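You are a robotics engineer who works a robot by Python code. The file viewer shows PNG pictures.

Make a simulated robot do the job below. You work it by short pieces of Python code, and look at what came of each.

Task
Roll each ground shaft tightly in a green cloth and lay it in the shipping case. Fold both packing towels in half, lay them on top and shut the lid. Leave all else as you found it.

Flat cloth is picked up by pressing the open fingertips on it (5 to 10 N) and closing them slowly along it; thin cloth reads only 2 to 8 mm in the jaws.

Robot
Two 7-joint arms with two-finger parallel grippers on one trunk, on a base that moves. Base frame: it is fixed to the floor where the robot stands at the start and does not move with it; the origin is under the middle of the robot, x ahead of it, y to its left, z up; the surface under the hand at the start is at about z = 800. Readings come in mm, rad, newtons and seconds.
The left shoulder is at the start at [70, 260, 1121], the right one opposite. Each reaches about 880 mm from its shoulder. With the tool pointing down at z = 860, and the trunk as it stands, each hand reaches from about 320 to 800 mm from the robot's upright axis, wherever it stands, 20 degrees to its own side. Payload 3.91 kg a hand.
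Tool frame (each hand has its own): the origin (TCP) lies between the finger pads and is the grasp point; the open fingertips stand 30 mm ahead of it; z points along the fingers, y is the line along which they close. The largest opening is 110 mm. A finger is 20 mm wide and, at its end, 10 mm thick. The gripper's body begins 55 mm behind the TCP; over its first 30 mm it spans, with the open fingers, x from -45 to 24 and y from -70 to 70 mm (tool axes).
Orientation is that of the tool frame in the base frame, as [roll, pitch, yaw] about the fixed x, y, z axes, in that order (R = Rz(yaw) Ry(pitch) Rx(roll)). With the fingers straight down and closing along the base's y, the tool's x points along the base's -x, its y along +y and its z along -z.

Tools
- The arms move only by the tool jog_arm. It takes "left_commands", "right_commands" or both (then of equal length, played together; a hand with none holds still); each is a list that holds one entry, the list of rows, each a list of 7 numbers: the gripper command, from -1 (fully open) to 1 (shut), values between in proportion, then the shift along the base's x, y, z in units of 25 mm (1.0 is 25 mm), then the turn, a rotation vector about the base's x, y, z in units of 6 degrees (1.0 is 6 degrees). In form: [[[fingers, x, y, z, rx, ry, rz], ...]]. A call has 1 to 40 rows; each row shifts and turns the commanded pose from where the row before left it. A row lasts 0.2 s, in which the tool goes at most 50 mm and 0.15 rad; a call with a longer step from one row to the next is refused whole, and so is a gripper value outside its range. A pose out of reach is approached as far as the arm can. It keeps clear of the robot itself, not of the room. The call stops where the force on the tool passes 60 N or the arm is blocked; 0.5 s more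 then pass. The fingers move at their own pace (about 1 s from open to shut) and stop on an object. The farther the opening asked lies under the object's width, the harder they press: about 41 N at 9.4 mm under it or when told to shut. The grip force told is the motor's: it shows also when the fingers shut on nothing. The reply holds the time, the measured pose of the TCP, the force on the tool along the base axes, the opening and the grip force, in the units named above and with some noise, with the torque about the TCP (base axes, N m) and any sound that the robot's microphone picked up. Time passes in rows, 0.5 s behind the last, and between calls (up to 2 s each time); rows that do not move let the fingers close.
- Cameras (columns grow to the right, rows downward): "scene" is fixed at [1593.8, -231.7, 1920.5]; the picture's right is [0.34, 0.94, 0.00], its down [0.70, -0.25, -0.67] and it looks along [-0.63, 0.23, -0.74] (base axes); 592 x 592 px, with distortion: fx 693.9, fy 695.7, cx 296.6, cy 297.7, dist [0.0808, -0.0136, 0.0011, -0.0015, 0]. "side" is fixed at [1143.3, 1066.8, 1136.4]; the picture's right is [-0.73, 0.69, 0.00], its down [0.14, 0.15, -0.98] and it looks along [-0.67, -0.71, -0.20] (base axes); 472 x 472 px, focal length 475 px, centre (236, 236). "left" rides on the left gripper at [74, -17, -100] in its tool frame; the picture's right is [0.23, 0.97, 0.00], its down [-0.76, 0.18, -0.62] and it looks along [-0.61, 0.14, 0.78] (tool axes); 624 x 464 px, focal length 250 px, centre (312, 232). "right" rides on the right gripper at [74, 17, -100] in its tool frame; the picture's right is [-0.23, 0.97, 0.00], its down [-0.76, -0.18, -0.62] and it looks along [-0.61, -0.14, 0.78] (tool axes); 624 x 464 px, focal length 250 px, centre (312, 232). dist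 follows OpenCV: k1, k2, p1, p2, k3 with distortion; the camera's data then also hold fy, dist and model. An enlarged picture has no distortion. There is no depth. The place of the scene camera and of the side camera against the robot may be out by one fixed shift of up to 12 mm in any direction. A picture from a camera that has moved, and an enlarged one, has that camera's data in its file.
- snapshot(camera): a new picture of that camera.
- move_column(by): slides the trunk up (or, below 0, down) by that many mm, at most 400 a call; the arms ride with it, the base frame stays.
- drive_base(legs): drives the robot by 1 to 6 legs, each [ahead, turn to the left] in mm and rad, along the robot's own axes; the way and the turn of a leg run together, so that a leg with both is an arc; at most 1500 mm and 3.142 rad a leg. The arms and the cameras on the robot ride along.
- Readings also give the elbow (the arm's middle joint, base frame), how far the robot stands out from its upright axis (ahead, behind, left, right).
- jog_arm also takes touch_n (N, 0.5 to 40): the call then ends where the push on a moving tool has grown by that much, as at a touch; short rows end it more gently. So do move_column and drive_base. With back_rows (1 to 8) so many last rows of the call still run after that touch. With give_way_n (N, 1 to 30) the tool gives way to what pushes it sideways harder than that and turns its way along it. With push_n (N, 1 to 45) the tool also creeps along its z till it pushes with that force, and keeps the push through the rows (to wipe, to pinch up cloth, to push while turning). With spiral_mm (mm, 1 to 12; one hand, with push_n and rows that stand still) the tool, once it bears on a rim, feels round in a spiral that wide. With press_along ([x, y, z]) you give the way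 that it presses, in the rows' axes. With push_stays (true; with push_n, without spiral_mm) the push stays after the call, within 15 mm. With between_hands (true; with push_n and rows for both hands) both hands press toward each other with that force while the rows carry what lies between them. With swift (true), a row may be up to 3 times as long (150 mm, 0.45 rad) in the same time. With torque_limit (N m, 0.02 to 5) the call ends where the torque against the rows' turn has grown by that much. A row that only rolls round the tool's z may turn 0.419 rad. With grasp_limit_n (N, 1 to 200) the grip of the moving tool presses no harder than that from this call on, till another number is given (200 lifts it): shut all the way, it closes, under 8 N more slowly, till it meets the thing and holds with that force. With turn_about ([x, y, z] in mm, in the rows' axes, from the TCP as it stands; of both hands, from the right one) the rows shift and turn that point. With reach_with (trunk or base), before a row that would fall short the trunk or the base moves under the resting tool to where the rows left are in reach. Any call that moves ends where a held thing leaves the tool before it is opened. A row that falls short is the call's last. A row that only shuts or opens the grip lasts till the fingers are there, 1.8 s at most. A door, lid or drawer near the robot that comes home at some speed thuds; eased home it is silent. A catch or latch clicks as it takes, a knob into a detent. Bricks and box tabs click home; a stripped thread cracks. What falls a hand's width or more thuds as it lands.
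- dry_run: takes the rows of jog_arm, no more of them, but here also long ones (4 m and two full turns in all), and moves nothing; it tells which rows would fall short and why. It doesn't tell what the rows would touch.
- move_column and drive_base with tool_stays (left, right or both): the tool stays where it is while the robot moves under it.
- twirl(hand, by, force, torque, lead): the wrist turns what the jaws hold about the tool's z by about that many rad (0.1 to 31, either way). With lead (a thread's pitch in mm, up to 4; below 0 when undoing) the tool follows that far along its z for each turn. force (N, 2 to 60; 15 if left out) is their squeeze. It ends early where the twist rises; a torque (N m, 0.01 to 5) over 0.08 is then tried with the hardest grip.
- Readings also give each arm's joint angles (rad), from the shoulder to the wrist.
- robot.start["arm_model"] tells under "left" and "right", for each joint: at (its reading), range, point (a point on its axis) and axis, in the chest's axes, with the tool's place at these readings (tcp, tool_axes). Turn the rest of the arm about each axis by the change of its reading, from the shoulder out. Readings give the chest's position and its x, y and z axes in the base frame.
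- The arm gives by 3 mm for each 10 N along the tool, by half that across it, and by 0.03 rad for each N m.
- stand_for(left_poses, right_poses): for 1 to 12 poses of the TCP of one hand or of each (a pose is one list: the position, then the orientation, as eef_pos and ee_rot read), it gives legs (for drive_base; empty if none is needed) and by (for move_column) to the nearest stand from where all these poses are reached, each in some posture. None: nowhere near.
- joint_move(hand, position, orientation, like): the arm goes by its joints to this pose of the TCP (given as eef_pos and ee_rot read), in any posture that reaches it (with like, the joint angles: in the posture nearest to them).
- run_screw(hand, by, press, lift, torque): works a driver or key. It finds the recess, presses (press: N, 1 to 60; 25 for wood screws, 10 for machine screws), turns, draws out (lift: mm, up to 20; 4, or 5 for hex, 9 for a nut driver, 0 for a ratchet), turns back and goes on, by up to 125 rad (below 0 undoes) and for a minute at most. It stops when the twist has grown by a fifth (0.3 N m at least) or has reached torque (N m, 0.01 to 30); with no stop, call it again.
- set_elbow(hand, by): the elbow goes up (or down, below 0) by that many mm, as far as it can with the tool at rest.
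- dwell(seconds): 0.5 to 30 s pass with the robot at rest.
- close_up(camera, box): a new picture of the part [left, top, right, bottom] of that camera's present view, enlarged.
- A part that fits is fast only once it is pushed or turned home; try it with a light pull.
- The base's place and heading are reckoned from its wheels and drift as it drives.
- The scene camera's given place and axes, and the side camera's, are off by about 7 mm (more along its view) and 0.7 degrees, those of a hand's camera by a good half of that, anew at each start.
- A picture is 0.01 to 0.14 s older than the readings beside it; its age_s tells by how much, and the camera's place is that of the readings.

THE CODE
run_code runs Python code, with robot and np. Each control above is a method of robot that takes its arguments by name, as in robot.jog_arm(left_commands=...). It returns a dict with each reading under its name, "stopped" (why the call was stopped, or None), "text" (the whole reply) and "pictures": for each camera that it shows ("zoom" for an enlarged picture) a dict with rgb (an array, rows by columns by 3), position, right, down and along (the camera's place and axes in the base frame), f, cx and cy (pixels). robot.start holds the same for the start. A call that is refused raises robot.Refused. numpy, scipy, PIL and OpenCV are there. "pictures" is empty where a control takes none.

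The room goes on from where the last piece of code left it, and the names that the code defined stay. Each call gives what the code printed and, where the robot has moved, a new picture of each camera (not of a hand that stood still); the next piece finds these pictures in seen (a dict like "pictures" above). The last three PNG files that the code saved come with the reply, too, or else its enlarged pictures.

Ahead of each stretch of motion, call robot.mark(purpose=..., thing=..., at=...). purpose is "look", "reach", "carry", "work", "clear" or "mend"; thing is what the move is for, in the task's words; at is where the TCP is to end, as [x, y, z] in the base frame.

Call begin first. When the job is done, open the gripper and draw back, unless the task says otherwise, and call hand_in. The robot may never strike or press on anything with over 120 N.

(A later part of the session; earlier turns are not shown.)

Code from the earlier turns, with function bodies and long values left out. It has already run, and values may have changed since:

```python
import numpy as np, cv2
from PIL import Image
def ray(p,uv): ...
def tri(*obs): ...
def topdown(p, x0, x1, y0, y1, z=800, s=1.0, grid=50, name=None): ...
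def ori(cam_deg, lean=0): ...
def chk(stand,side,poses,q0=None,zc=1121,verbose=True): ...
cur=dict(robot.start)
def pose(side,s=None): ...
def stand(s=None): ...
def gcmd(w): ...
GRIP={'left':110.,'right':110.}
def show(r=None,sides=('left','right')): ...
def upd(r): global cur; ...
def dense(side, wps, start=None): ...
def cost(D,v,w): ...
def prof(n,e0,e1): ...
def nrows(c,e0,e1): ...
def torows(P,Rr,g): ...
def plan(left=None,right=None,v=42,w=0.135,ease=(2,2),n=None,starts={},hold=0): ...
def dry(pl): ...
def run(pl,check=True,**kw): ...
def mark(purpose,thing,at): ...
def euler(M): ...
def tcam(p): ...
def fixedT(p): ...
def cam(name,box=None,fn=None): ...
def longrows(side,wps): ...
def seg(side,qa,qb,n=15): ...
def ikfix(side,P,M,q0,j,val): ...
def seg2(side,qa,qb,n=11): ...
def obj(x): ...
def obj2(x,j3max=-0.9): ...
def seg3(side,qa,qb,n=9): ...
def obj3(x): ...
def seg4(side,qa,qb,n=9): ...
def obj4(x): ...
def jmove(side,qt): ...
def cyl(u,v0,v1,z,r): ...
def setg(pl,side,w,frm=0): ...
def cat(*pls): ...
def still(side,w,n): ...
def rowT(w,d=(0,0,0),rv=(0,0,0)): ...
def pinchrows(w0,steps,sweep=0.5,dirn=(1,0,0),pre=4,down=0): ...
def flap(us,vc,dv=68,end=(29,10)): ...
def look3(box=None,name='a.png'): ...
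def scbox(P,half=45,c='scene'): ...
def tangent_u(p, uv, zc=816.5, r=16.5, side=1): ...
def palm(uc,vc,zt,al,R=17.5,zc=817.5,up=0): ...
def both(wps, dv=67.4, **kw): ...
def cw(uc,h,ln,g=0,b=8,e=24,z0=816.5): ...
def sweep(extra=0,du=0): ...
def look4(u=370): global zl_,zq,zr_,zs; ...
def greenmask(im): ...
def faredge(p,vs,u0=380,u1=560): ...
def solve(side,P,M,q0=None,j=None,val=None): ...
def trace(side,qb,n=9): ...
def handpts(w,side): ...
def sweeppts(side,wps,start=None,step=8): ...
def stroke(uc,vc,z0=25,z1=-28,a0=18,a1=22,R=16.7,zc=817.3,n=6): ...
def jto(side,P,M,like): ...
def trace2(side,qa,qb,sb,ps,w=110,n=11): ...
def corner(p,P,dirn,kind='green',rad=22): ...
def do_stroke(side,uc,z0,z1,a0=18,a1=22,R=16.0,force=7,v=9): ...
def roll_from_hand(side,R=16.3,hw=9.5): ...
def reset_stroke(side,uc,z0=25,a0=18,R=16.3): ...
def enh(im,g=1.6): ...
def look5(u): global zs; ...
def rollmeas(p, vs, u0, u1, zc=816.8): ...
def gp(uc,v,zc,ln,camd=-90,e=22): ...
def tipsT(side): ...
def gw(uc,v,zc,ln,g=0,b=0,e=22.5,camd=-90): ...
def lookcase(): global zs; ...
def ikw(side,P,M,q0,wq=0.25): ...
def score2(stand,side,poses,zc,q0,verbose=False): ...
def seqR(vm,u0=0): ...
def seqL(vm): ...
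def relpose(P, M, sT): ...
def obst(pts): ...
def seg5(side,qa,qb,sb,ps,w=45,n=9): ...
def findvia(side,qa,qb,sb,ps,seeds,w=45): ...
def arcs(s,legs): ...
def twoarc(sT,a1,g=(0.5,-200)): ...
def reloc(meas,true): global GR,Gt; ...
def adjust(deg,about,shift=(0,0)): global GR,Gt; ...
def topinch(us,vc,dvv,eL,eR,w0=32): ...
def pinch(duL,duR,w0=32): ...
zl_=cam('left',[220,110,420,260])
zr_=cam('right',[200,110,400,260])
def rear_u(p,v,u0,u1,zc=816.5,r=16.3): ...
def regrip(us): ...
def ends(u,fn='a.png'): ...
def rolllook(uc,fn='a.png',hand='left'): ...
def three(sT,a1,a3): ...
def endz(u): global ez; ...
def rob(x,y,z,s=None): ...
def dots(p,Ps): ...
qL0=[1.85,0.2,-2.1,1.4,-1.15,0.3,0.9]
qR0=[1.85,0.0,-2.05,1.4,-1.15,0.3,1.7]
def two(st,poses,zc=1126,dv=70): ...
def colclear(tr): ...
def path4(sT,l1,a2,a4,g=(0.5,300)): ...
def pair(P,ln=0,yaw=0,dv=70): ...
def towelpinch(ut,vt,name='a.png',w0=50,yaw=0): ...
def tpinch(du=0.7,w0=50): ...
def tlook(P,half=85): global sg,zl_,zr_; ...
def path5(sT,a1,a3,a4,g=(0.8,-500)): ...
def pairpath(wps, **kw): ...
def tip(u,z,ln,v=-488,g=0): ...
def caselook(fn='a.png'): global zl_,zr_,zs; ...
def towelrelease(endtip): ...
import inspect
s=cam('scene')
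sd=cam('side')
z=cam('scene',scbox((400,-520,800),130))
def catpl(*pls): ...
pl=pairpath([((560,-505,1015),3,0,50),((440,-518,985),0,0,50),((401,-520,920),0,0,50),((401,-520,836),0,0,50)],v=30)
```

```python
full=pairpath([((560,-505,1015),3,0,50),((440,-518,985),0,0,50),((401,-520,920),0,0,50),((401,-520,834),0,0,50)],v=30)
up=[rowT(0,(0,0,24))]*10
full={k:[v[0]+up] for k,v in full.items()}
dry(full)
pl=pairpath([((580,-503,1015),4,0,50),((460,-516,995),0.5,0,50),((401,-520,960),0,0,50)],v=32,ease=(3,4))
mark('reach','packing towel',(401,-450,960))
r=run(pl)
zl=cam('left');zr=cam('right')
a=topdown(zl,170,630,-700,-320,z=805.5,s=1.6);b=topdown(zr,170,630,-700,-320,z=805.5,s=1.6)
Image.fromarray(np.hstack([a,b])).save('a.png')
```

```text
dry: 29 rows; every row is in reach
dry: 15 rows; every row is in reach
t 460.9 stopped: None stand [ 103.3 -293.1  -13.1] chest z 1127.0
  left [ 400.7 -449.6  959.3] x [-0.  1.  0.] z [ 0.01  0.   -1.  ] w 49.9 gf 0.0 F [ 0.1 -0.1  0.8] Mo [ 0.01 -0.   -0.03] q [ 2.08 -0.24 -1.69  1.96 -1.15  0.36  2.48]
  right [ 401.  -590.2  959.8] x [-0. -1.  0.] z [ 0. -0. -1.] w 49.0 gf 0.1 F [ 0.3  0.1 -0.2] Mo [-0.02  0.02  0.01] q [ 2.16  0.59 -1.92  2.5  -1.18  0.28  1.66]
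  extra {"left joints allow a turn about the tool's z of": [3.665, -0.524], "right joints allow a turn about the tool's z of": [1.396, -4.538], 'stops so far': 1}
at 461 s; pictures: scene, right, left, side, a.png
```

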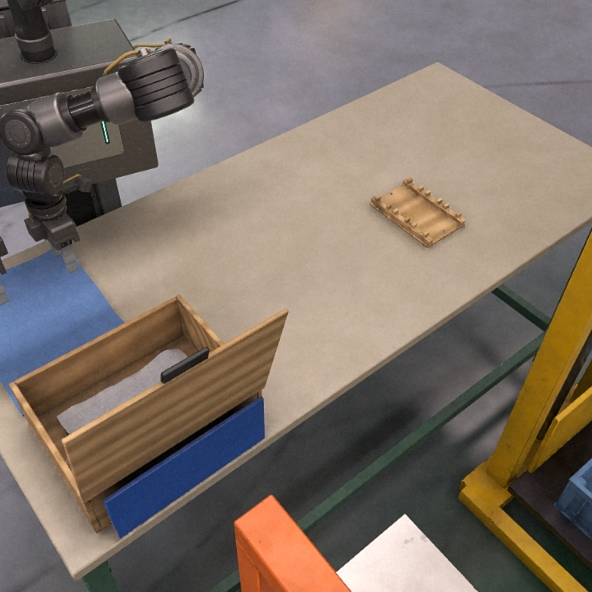

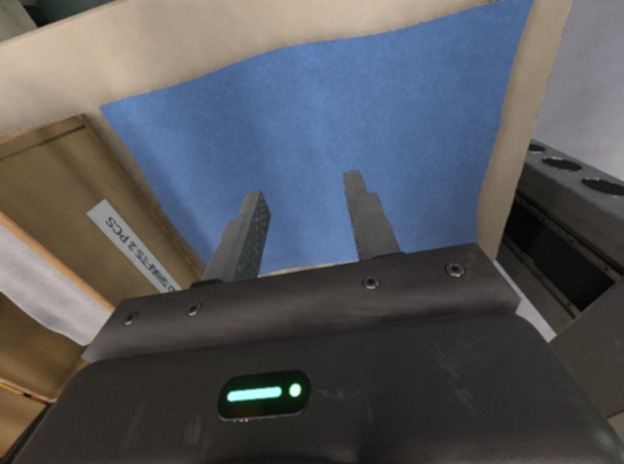

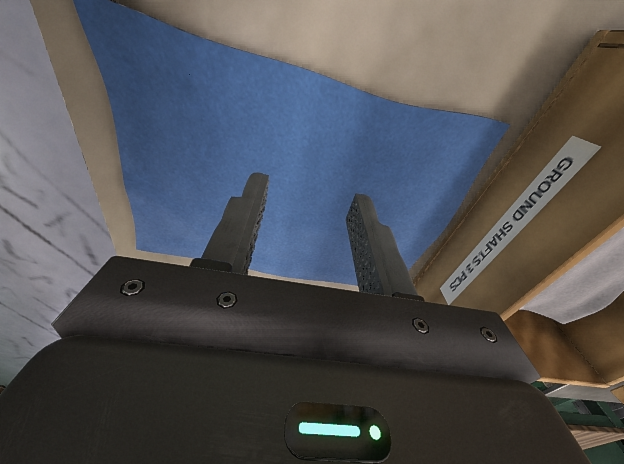

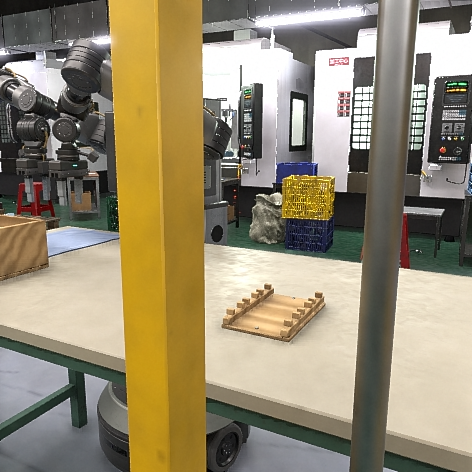

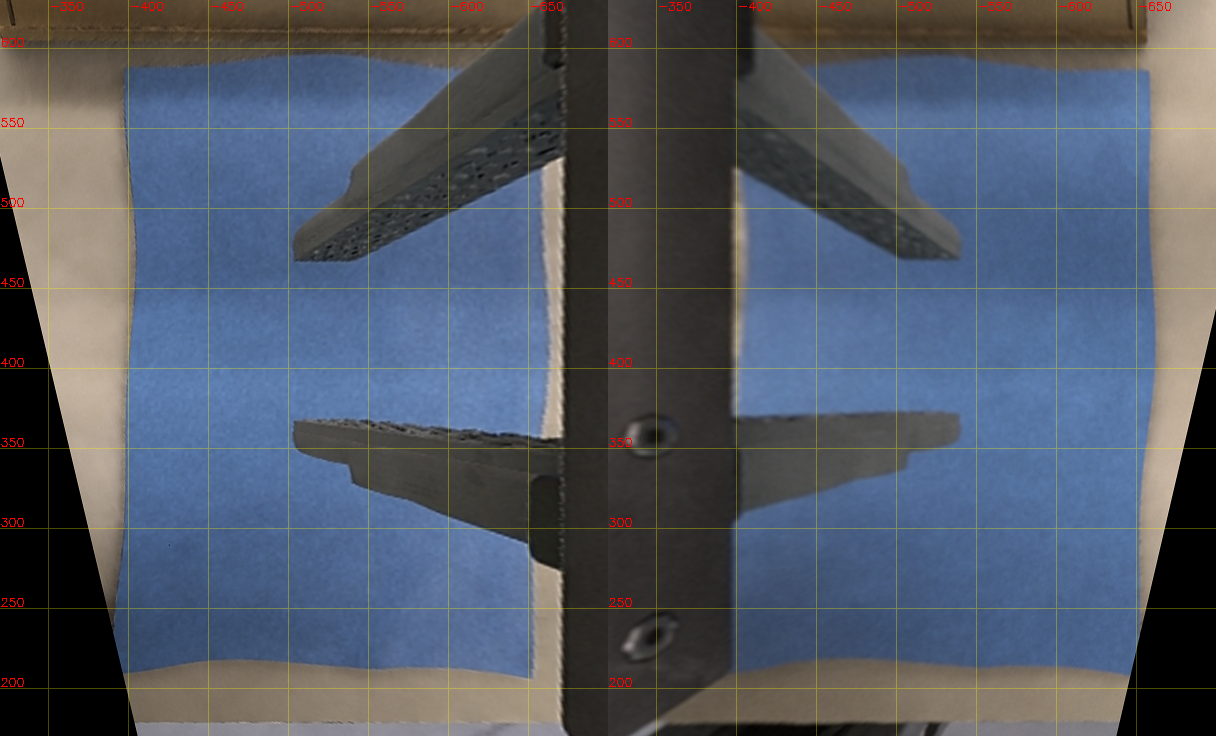

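```python
r=towelpinch(400,-526)
r=tpinch()
zl=cam('left');zr=cam('right')
Image.fromarray(enh(np.hstack([zl['rgb'],zr['rgb']]),1.1)).save('a.png')
```

```text
dry: 8 rows; every row is in reach
t 463.2 stopped: None stand [ 103.3 -293.1  -13.1] chest z 1127.0
  left [ 400.2 -456.2  837.9] x [0.01 1.   0.  ] z [ 0.  0. -1.] w 49.9 gf 0.2 F [0.3 0.2 1. ] Mo [-0.02  0.04 -0.01] q [ 1.85 -0.34 -1.92  1.89 -1.07  0.12  2.44]
  right [ 400.3 -596.8  836.9] x [-0. -1. -0.] z [-0.  0. -1.] w 49.0 gf 0.1 F [ 0.3 -0.1  0. ] Mo [0.02 0.02 0.01] q [ 1.83  0.55 -2.07  2.44 -1.17 -0.12  1.58]
  extra {"left joints allow a turn about the tool's z of": [1.745, -0.524], "right joints allow a turn about the tool's z of": [1.396, -4.538], 'stops so far': 1}
t 472.5 stopped: None stand [ 103.3 -293.1  -13.1] chest z 1127.1
  left [ 401.4 -456.2  834.5] x [0. 1. 0.] z [-0.01  0.   -1.  ] w 4.3 gf 40.9 F [ 1.5 -0.5  8.6] Mo [ 0.01  0.07 -0.05] q [ 1.84 -0.34 -1.93  1.88 -1.07  0.11  2.43]
  right [ 400.7 -595.5  833.4] x [-0. -1. -0.] z [ 0.01  0.   -1.  ] w 4.3 gf 41.1 F [1.9 0.6 8.1] Mo [-0.01 -0.01  0.01] q [ 1.81  0.55 -2.06  2.44 -1.17 -0.14  1.58]
  extra {'left_mean force': [0.67, -0.06, 7.95], 'right_mean force': [0.29, -0.25, 8.03], "left joints allow a turn about the tool's z of": [1.745, -0.524], "right joints allow a turn about the tool's z of": [1.396, -4.538], 'stops so far': 1}
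at 473 s; pictures: scene, right, left, side, a.png
```

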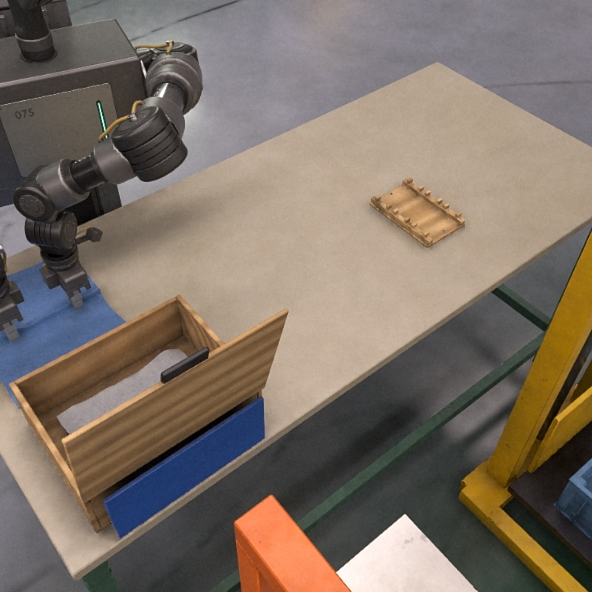

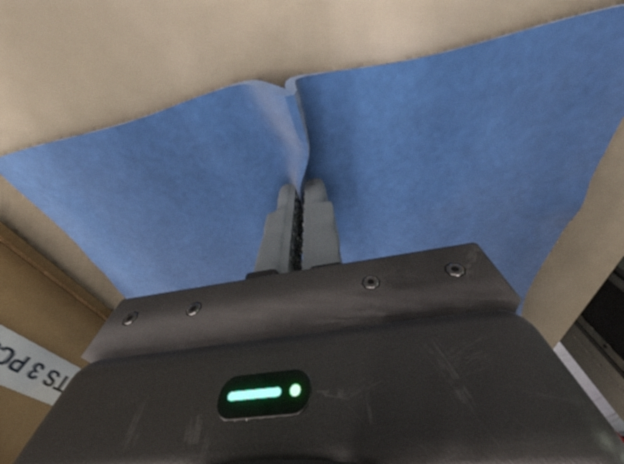

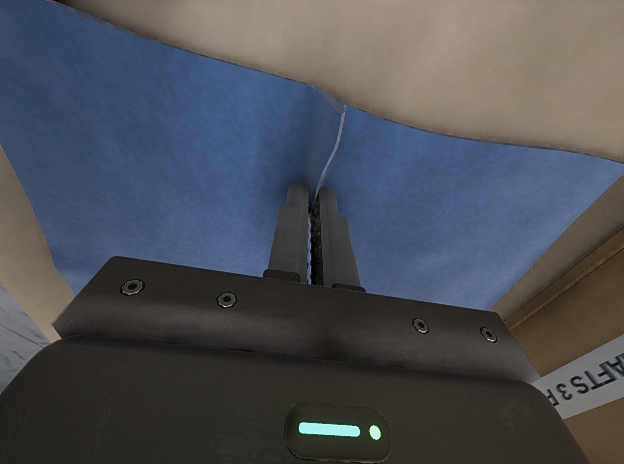

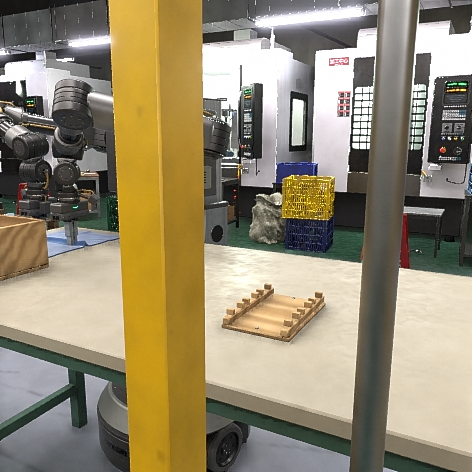

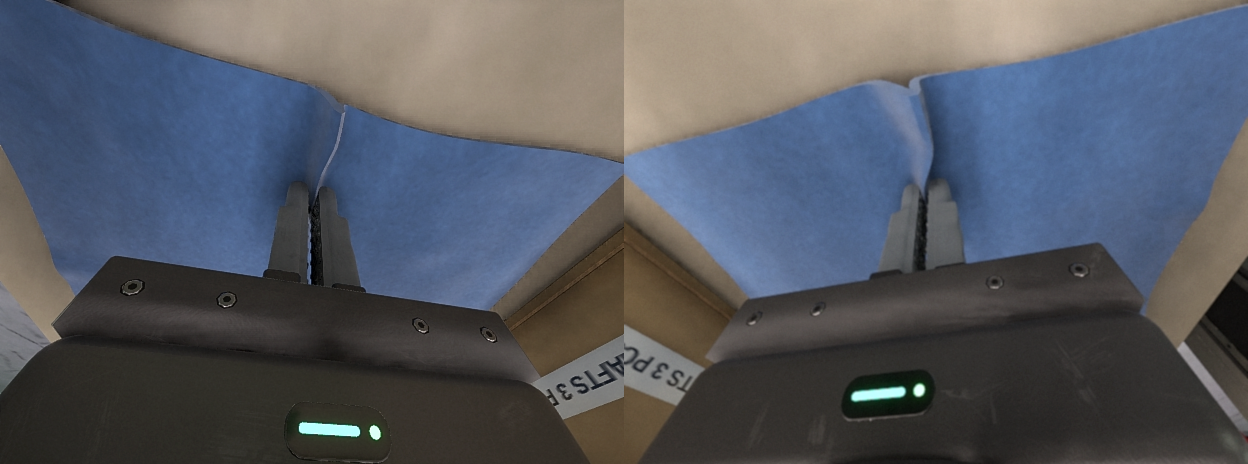

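```python
GRIP['left']=GRIP['right']=0
pl=pairpath([((401,-526,930),0,0,0),((402,-525,1010),0,0,0),((425,-510,1062),0,0,0),((485,-488,1076),0,0,0)],v=22,ease=(3,4))
mark('work','packing towel',(485,-418,1076))
r=run(pl)
zl=cam('left');zr=cam('right');zs=cam('scene',scbox((485,-488,950),120));s2=cam('side',[0,120,130,250])
im=np.zeros((464+592,1248,3),np.uint8);im[:464]=enh(np.hstack([zl['rgb'],zr['rgb']]),1.15);im[464:,:592]=zs['rgb'];im[464:464+472,624:624+472]=s2['rgb']
Image.fromarray(im).save('a.png')
```

```text
dry: 17 rows; every row is in reach
t 476.4 stopped: None stand [ 103.3 -293.1  -13.1] chest z 1127.8
  left [ 485.  -419.2 1074.6] x [0. 1. 0.] z [ 0.  0. -1.] w 4.3 gf 41.1 F [-0.4 -0.8  0.7] Mo [ 0.04 -0.01 -0.04] q [ 2.31 -0.05 -1.74  1.8  -1.17  0.67  2.14]
  right [ 484.8 -558.7 1072.7] x [-0. -1. -0.] z [ 0.01  0.   -1.  ] w 4.1 gf 40.8 F [ 0.   0.7 -0.7] Mo [-0.01  0.03  0.01] q [ 2.37  0.43 -1.94  2.08 -1.2   0.62  1.4 ]
  extra {"left joints allow a turn about the tool's z of": [5.411, -0.873], "right joints allow a turn about the tool's z of": [1.571, -4.363], 'stops so far': 1}
at 477 s; pictures: scene, right, left, side, a.png
```

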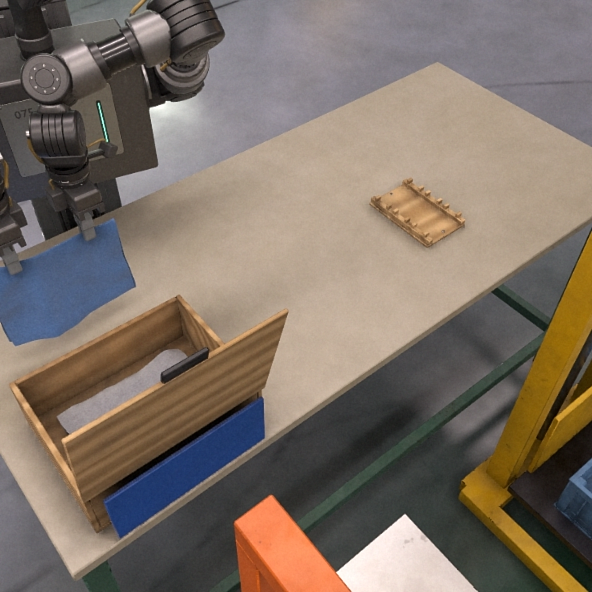

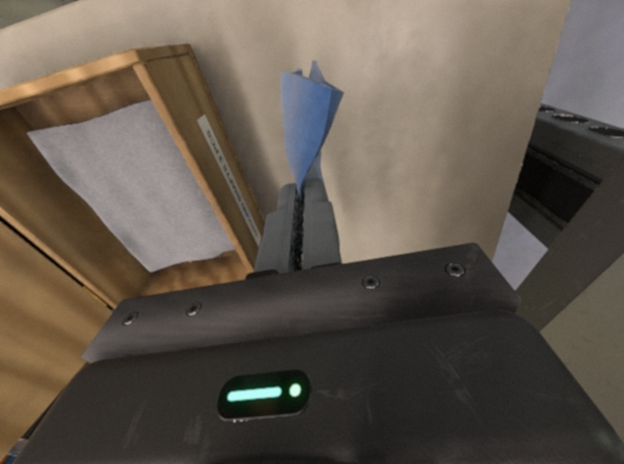

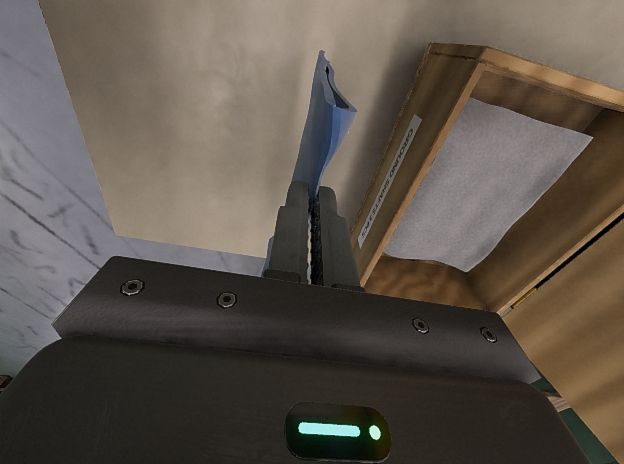

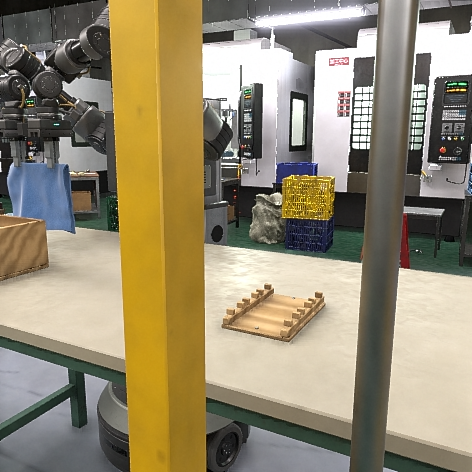

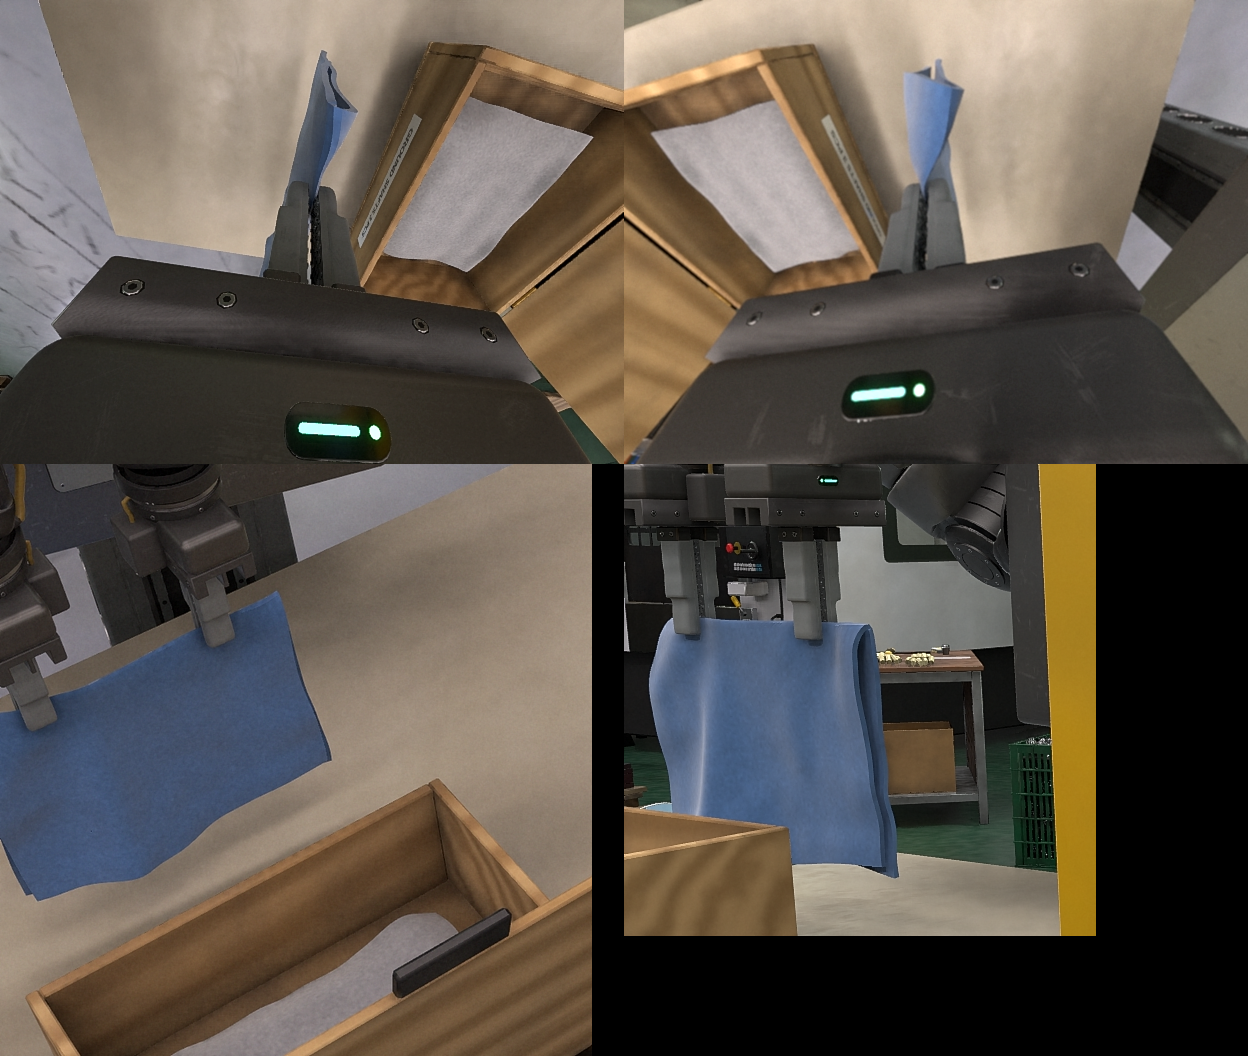

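```python
pl=pairpath([tip(600,1035,3),tip(680,1000,10),tip(735,940,16)],v=24,ease=(4,3))
mark('carry','packing towel',pair(*tip(735,940,16)[:2])[0][0])
r=run(pl)
caselook()
```

```text
dry: 16 rows; every row is in reach
t 480.9 stopped: None stand [ 103.3 -293.1  -13.1] chest z 1126.6
  left [ 726.7 -418.6  969.6] x [-0.  1. -0.] z [ 0.27 -0.   -0.96] w 4.3 gf 40.5 F [-0.2 -1.4  0.7] Mo [ 0.01  0.12 -0.02] q [ 2.05 -0.13 -2.18  1.23 -1.08  0.39  1.61]
  right [ 726.6 -558.   967.6] x [ 0.01 -1.    0.  ] z [ 0.27  0.   -0.96] w 4.1 gf 40.5 F [ 0.2  1.3 -0.1] Mo [-0.01  0.13  0.01] q [ 2.03  0.13 -2.18  1.31 -0.98  0.35  1.  ]
  extra {"left joints allow a turn about the tool's z of": [4.887, -1.571], "right joints allow a turn about the tool's z of": [2.269, -4.189], 'stops so far': 1}
at 481 s; pictures: scene, right, left, side, a.png
```

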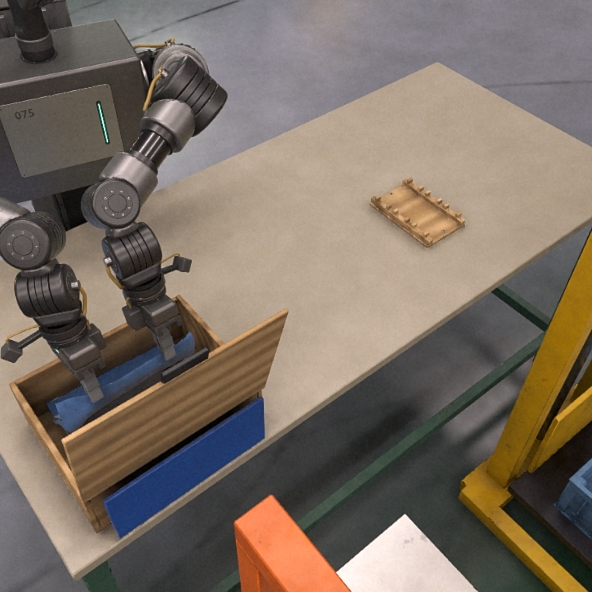

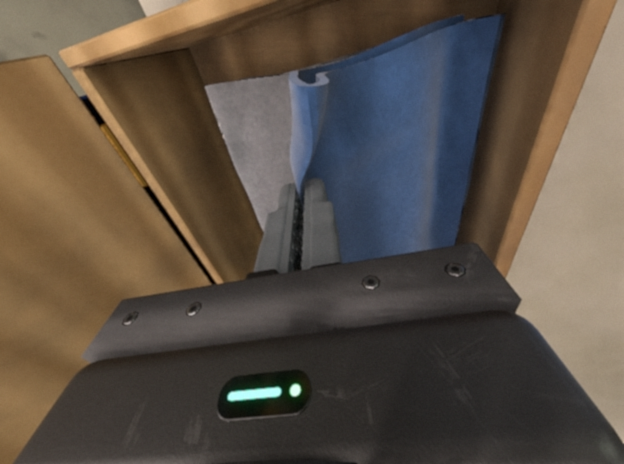

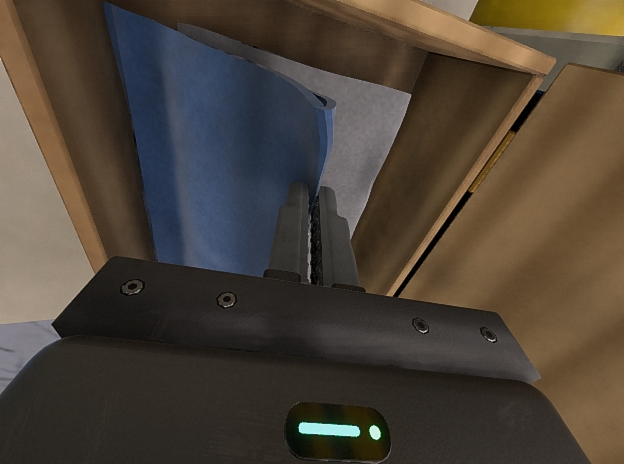

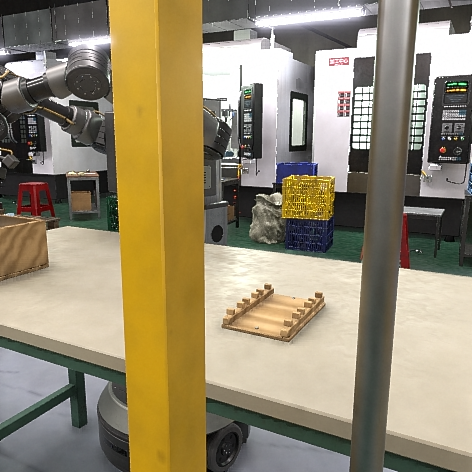

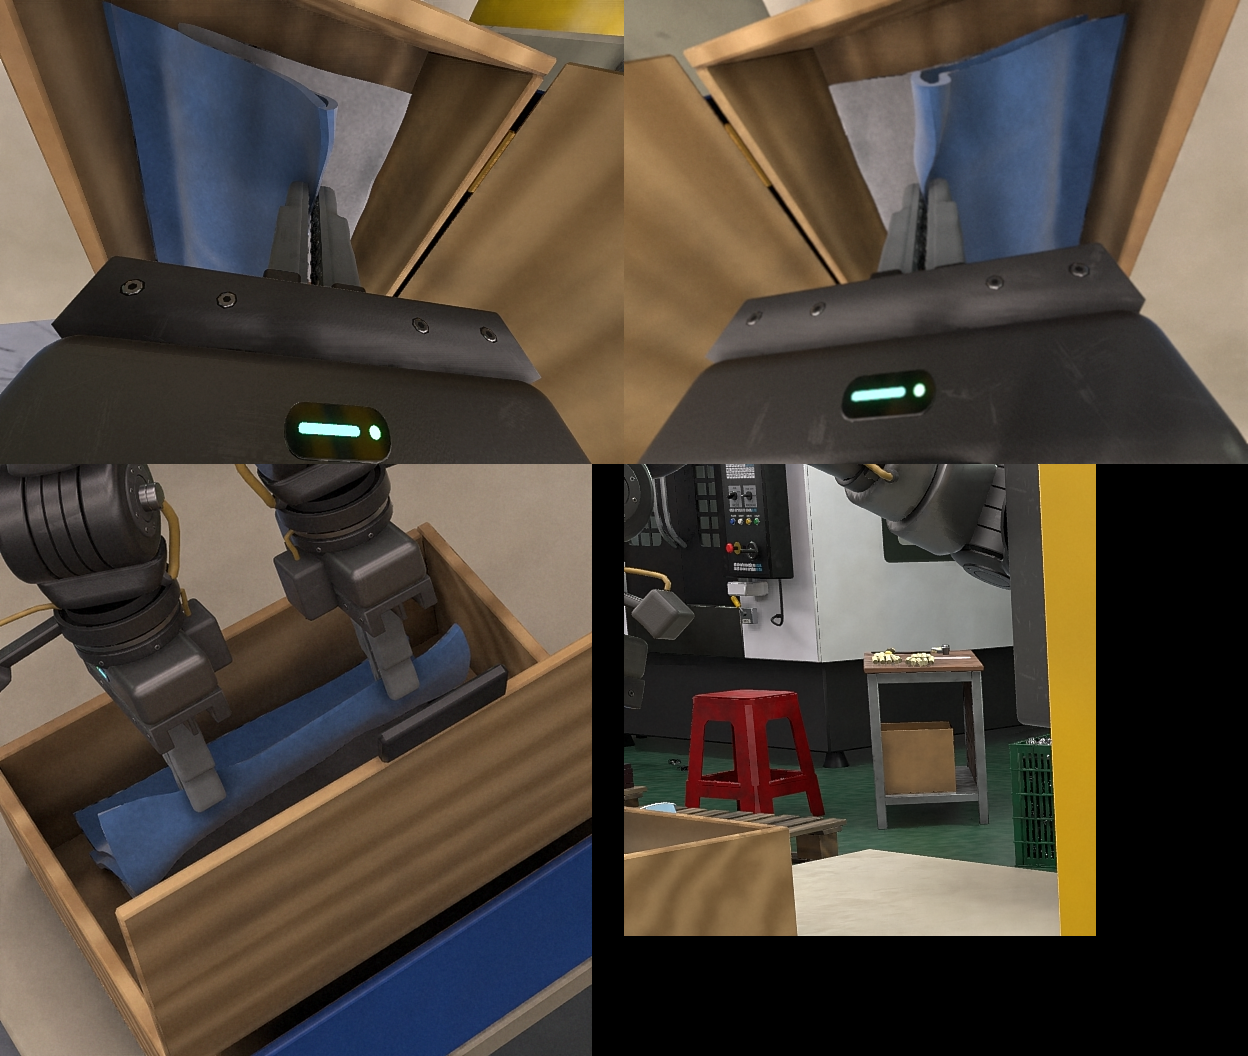

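```python
pl=pairpath([tip(775,909,19),tip(805,890,20),tip(822,877,20)],v=14)
mark('carry','packing towel',pair(*tip(822,877,20)[:2])[0][0])
r=run(pl)
caselook()
```

```text
dry: 11 rows; every row is in reach
t 484.1 stopped: None stand [ 103.3 -293.1  -13.1] chest z 1127.5
  left [ 811.6 -417.5  905.8] x [-0.  1. -0.] z [ 0.35 -0.   -0.94] w 4.1 gf 40.5 F [-0.4 -2.   0.7] Mo [-0.02  0.16 -0.03] q [ 1.77 -0.21 -2.14  0.7  -1.16  0.26  1.22]
  right [ 811.6 -557.4  904.2] x [ 0.01 -1.   -0.  ] z [ 0.35  0.01 -0.94] w 4.1 gf 41.4 F [-0.4  1.9  0.2] Mo [-0.    0.12  0.01] q [ 1.78 -0.04 -2.2   0.77 -0.94  0.37  0.75]
  extra {"left joints allow a turn about the tool's z of": [4.538, -2.269], "right joints allow a turn about the tool's z of": [2.967, -4.014], 'stops so far': 1}
at 484 s; pictures: scene, right, left, side, a.png
```

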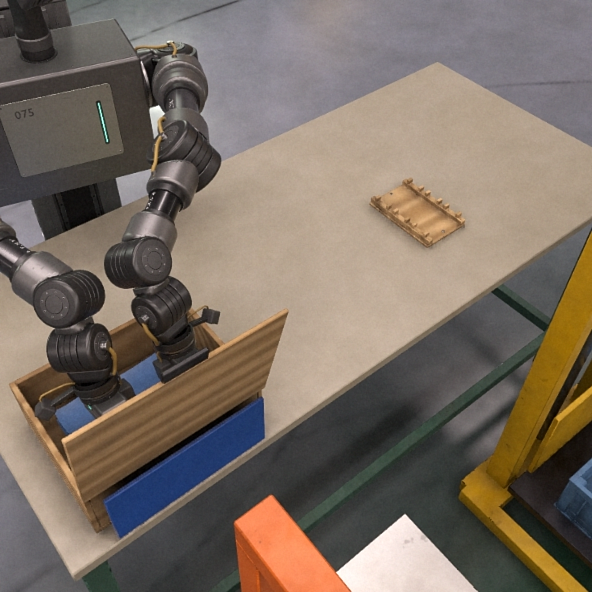

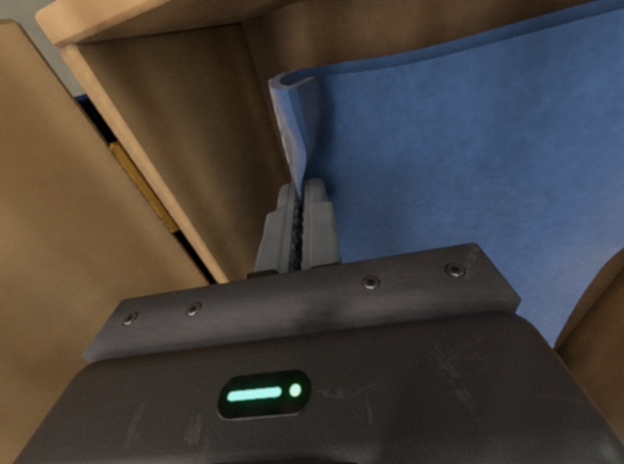

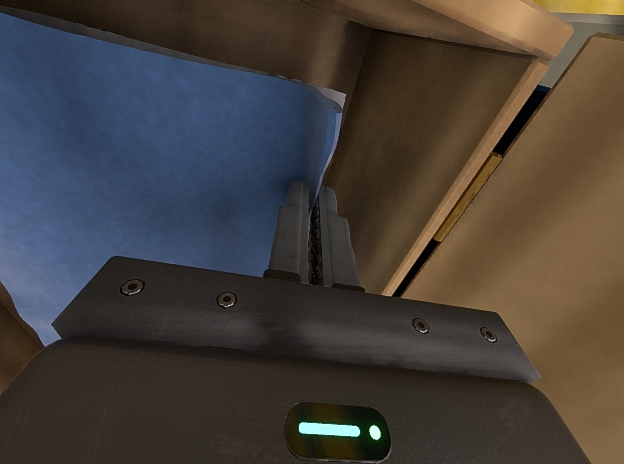

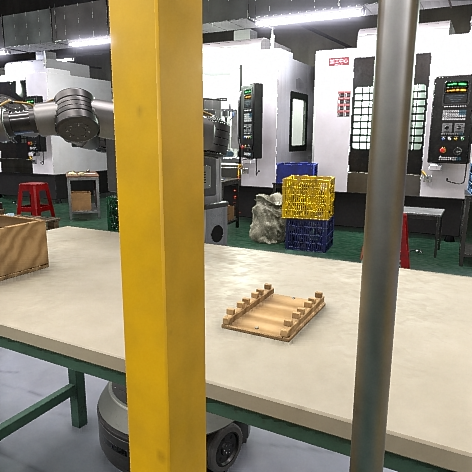

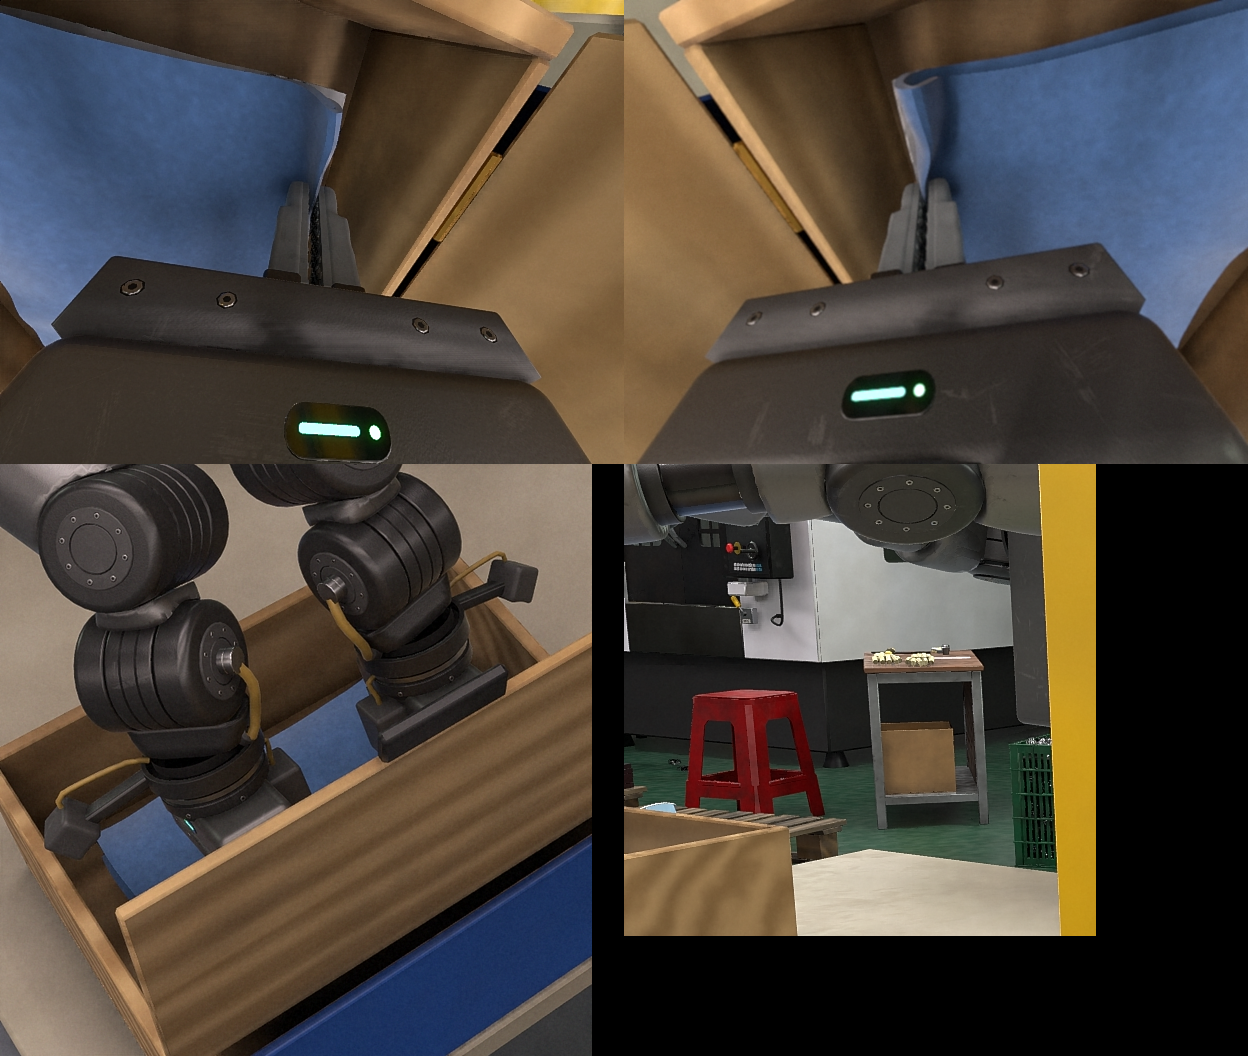

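```python
hl1,hr1=zl_,zr_
r=towelrelease(tip(745,990,10))
caselook()
hl2,hr2=zl_,zr_
a=topdown(zl_,590,900,-680,-300,z=866,s=1.6);b=topdown(zr_,590,900,-680,-300,z=866,s=1.6)
Image.fromarray(enh(np.hstack([a,b]),1.2)).save('b.png')
```

```text
dry: 12 rows; every row is in reach
t 487.0 stopped: None stand [ 103.3 -293.1  -13.1] chest z 1127.9
  left [ 740.6 -418.  1019.5] x [-0.  1.  0.] z [ 0.17  0.   -0.99] w 49.2 gf 0.2 F [ 0.5 -0.4  0.6] Mo [ 0.05  0.08 -0.02] q [ 2.04 -0.19 -2.14  0.9  -1.3   0.6   1.31]
  right [ 740.1 -557.8 1019.2] x [ 0. -1.  0.] z [ 0.18 -0.   -0.98] w 48.7 gf 0.1 F [ 0.2  0.2 -0.2] Mo [-0.03  0.   -0.01] q [ 2.02  0.01 -2.13  0.96 -1.23  0.56  0.74]
  extra {"left joints allow a turn about the tool's z of": [4.712, 0.0], "right joints allow a turn about the tool's z of": [2.443, -0.175], 'stops so far': 1}
at 487 s; pictures: scene, right, left, side, a.png, b.png
```

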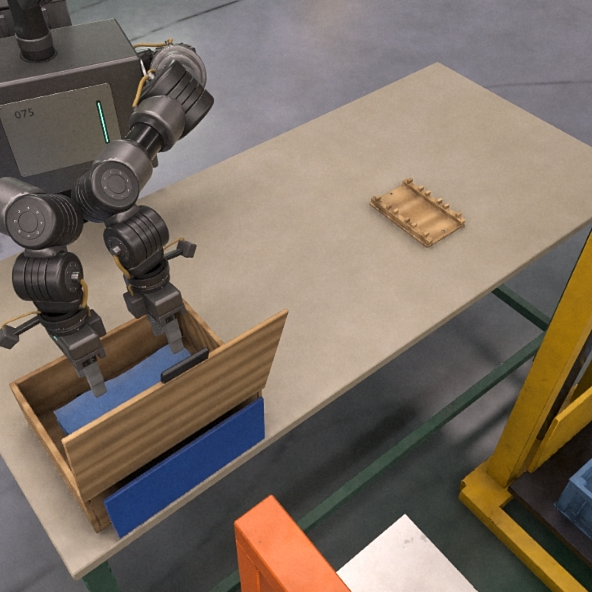

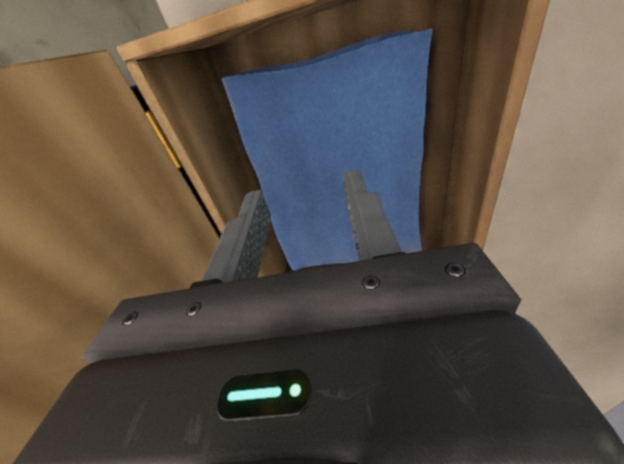

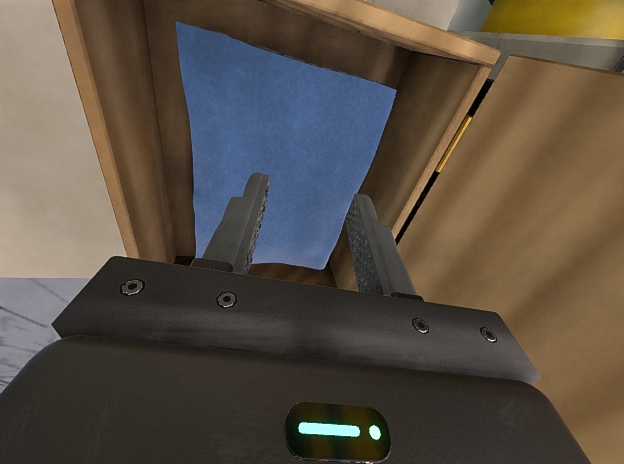

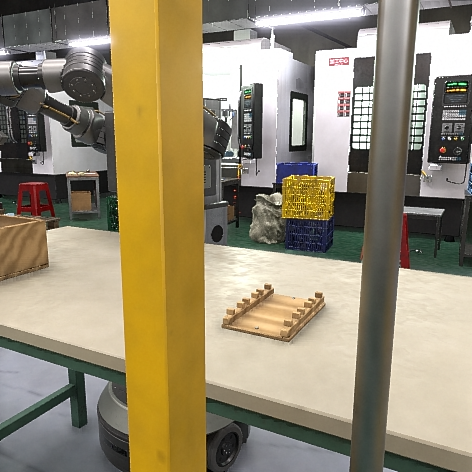

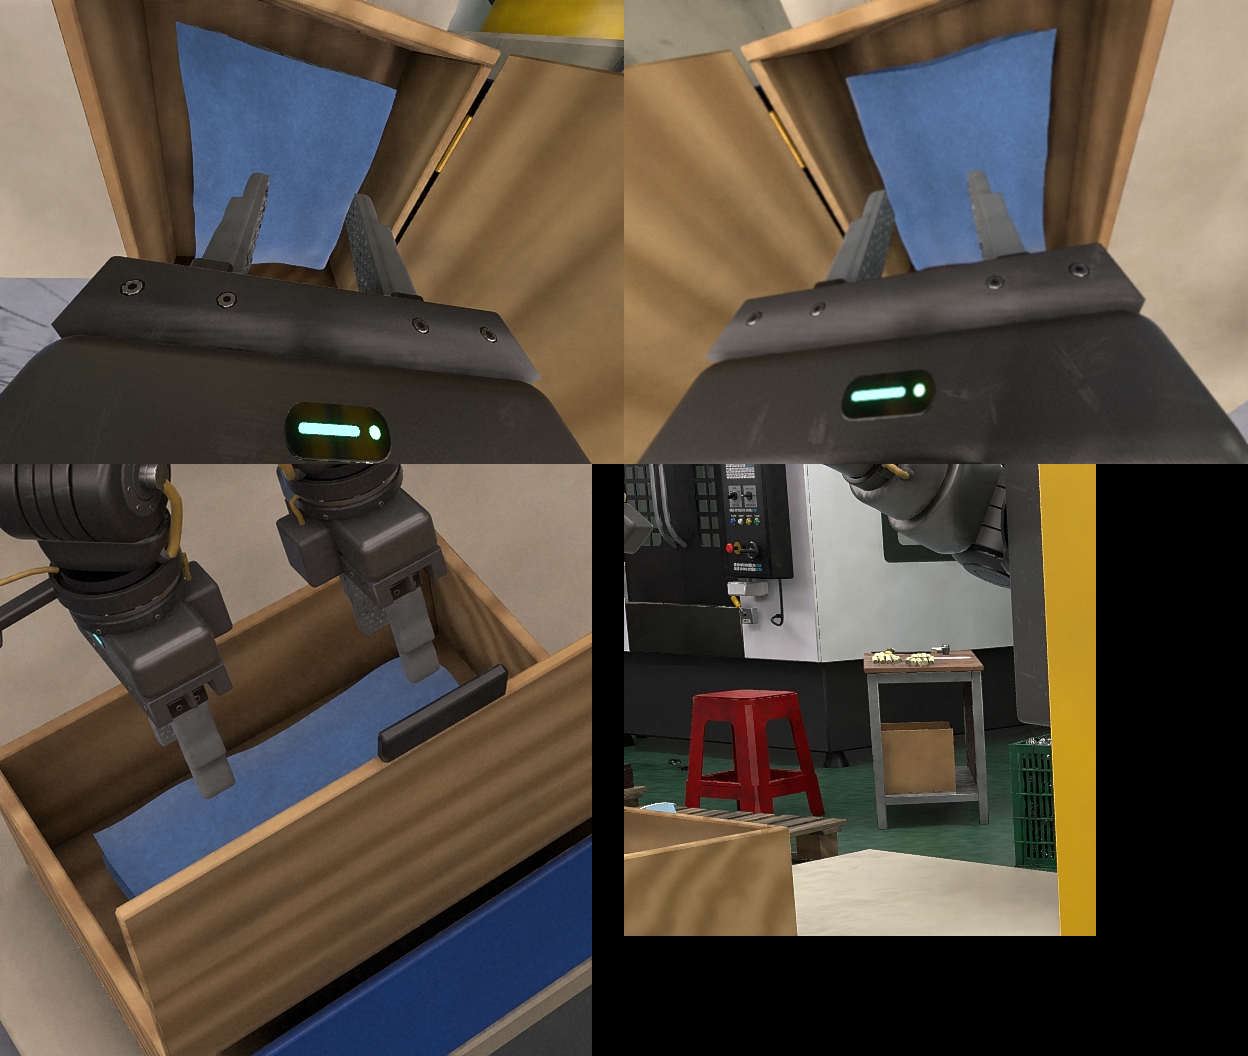

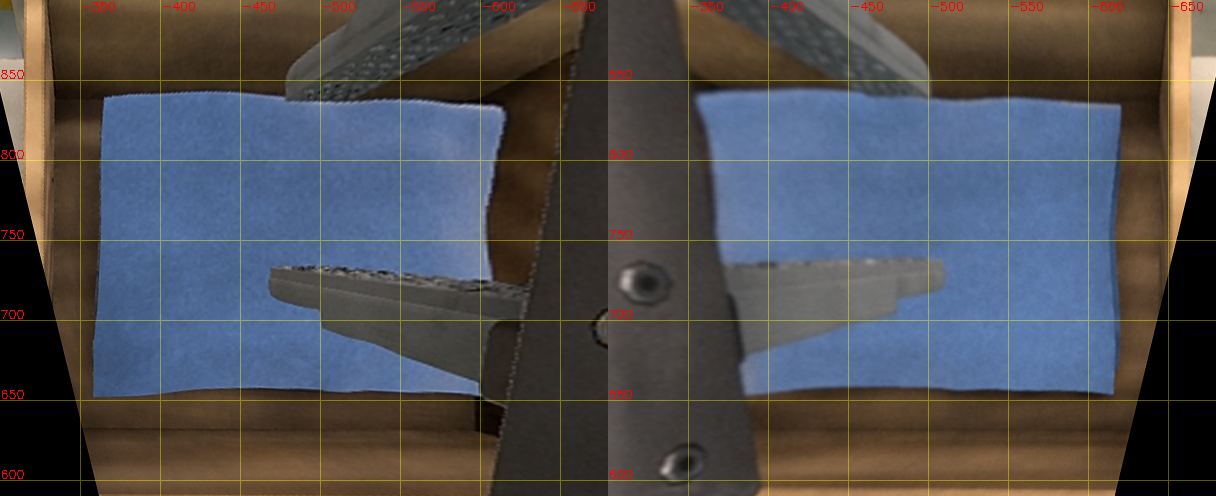

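```python
def crop(p,box,s):
    x0,y0,x1,y1=box
    im=cv2.resize(p['rgb'][y0:y1,x0:x1],None,fx=s,fy=s,interpolation=cv2.INTER_CUBIC)
    im=np.ascontiguousarray(enh(im,1.2))
    for x in range((x0//20+1)*20,x1,20):
        X=int((x-x0+.5)*s);cv2.line(im,(X,0),(X,6),(255,255,0),1);cv2.putText(im,str(x),(X-10,16),0,0.35,(255,255,0),1)
    for y in range((y0//20+1)*20,y1,20):
        Y=int((y-y0+.5)*s);cv2.line(im,(0,Y),(6,Y),(255,255,0),1);cv2.putText(im,str(y),(8,Y+4),0,0.35,(255,255,0),1)
    return im
def brass(p,box):
    x0,y0,x1,y1=box;a=p['rgb'][y0:y1,x0:x1].astype(float);h=cv2.cvtColor(p['rgb'][y0:y1,x0:x1],cv2.COLOR_RGB2HSV)
    m=(h[...,1]>150)&(h[...,0]>=17)&(h[...,0]<30)&(h[...,2]>60)
    n,lab,st,c=cv2.connectedComponentsWithStats(m.astype(np.uint8));k=1+st[1:,4].argmax()
    ys,xs=np.nonzero(lab==k);P=np.c_[xs+x0,ys+y0].astype(float);c=P.mean(0);d=np.linalg.svd(P-c)[2][0];t=(P-c)@d
    e=np.array([c+d*np.percentile(t,1),c+d*np.percentile(t,99)]);return e[np.argsort(e[:,1])],len(P)
for nm,p,b in(('l1',hl1,(420,130,520,260)),('l2',hl2,(425,100,490,190)),('r1',hr1,(95,130,195,250)),('r2',hr2,(130,100,200,180))):
    try: print(nm,brass(p,b))
    except Exception as e: print(nm,e)
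ims=[crop(hl1,(400,20,624,260),2.5),crop(hl2,(400,20,624,260),2.5),crop(hr1,(0,10,224,250),2.5),crop(hr2,(0,10,224,250),2.5)]
Image.fromarray(np.vstack([np.hstack(ims[:2]),np.hstack(ims[2:])])).save('a.png')
zt=cam('scene',scbox((945,-488,1190),45));Image.fromarray(enh(zt['rgb'],1.3)).save('b.png')
zl0=cam('scene',scbox((915,-488,1060),135));Image.fromarray(enh(zl0['rgb'],1.1)).save('c.png')
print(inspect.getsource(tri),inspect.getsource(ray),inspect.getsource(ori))
```

```text
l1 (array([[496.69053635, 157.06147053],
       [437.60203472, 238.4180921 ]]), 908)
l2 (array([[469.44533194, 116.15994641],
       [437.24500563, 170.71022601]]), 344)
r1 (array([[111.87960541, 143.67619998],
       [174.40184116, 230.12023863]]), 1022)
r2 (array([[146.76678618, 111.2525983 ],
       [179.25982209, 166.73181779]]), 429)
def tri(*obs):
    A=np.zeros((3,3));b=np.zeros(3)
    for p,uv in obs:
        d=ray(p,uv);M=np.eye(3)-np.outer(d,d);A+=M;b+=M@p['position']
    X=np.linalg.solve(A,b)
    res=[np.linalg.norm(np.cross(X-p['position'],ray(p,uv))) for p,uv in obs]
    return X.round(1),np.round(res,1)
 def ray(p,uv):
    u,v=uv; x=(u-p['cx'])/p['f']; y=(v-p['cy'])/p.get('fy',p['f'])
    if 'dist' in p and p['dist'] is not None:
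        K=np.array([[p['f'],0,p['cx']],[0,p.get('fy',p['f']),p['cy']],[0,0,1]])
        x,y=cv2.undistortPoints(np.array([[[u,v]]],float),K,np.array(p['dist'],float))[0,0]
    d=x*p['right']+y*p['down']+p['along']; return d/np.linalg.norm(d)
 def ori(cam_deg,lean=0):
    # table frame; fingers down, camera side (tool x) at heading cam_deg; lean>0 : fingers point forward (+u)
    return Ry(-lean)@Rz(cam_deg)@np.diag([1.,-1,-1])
at 487 s; pictures: a.png, b.png, c.png
```

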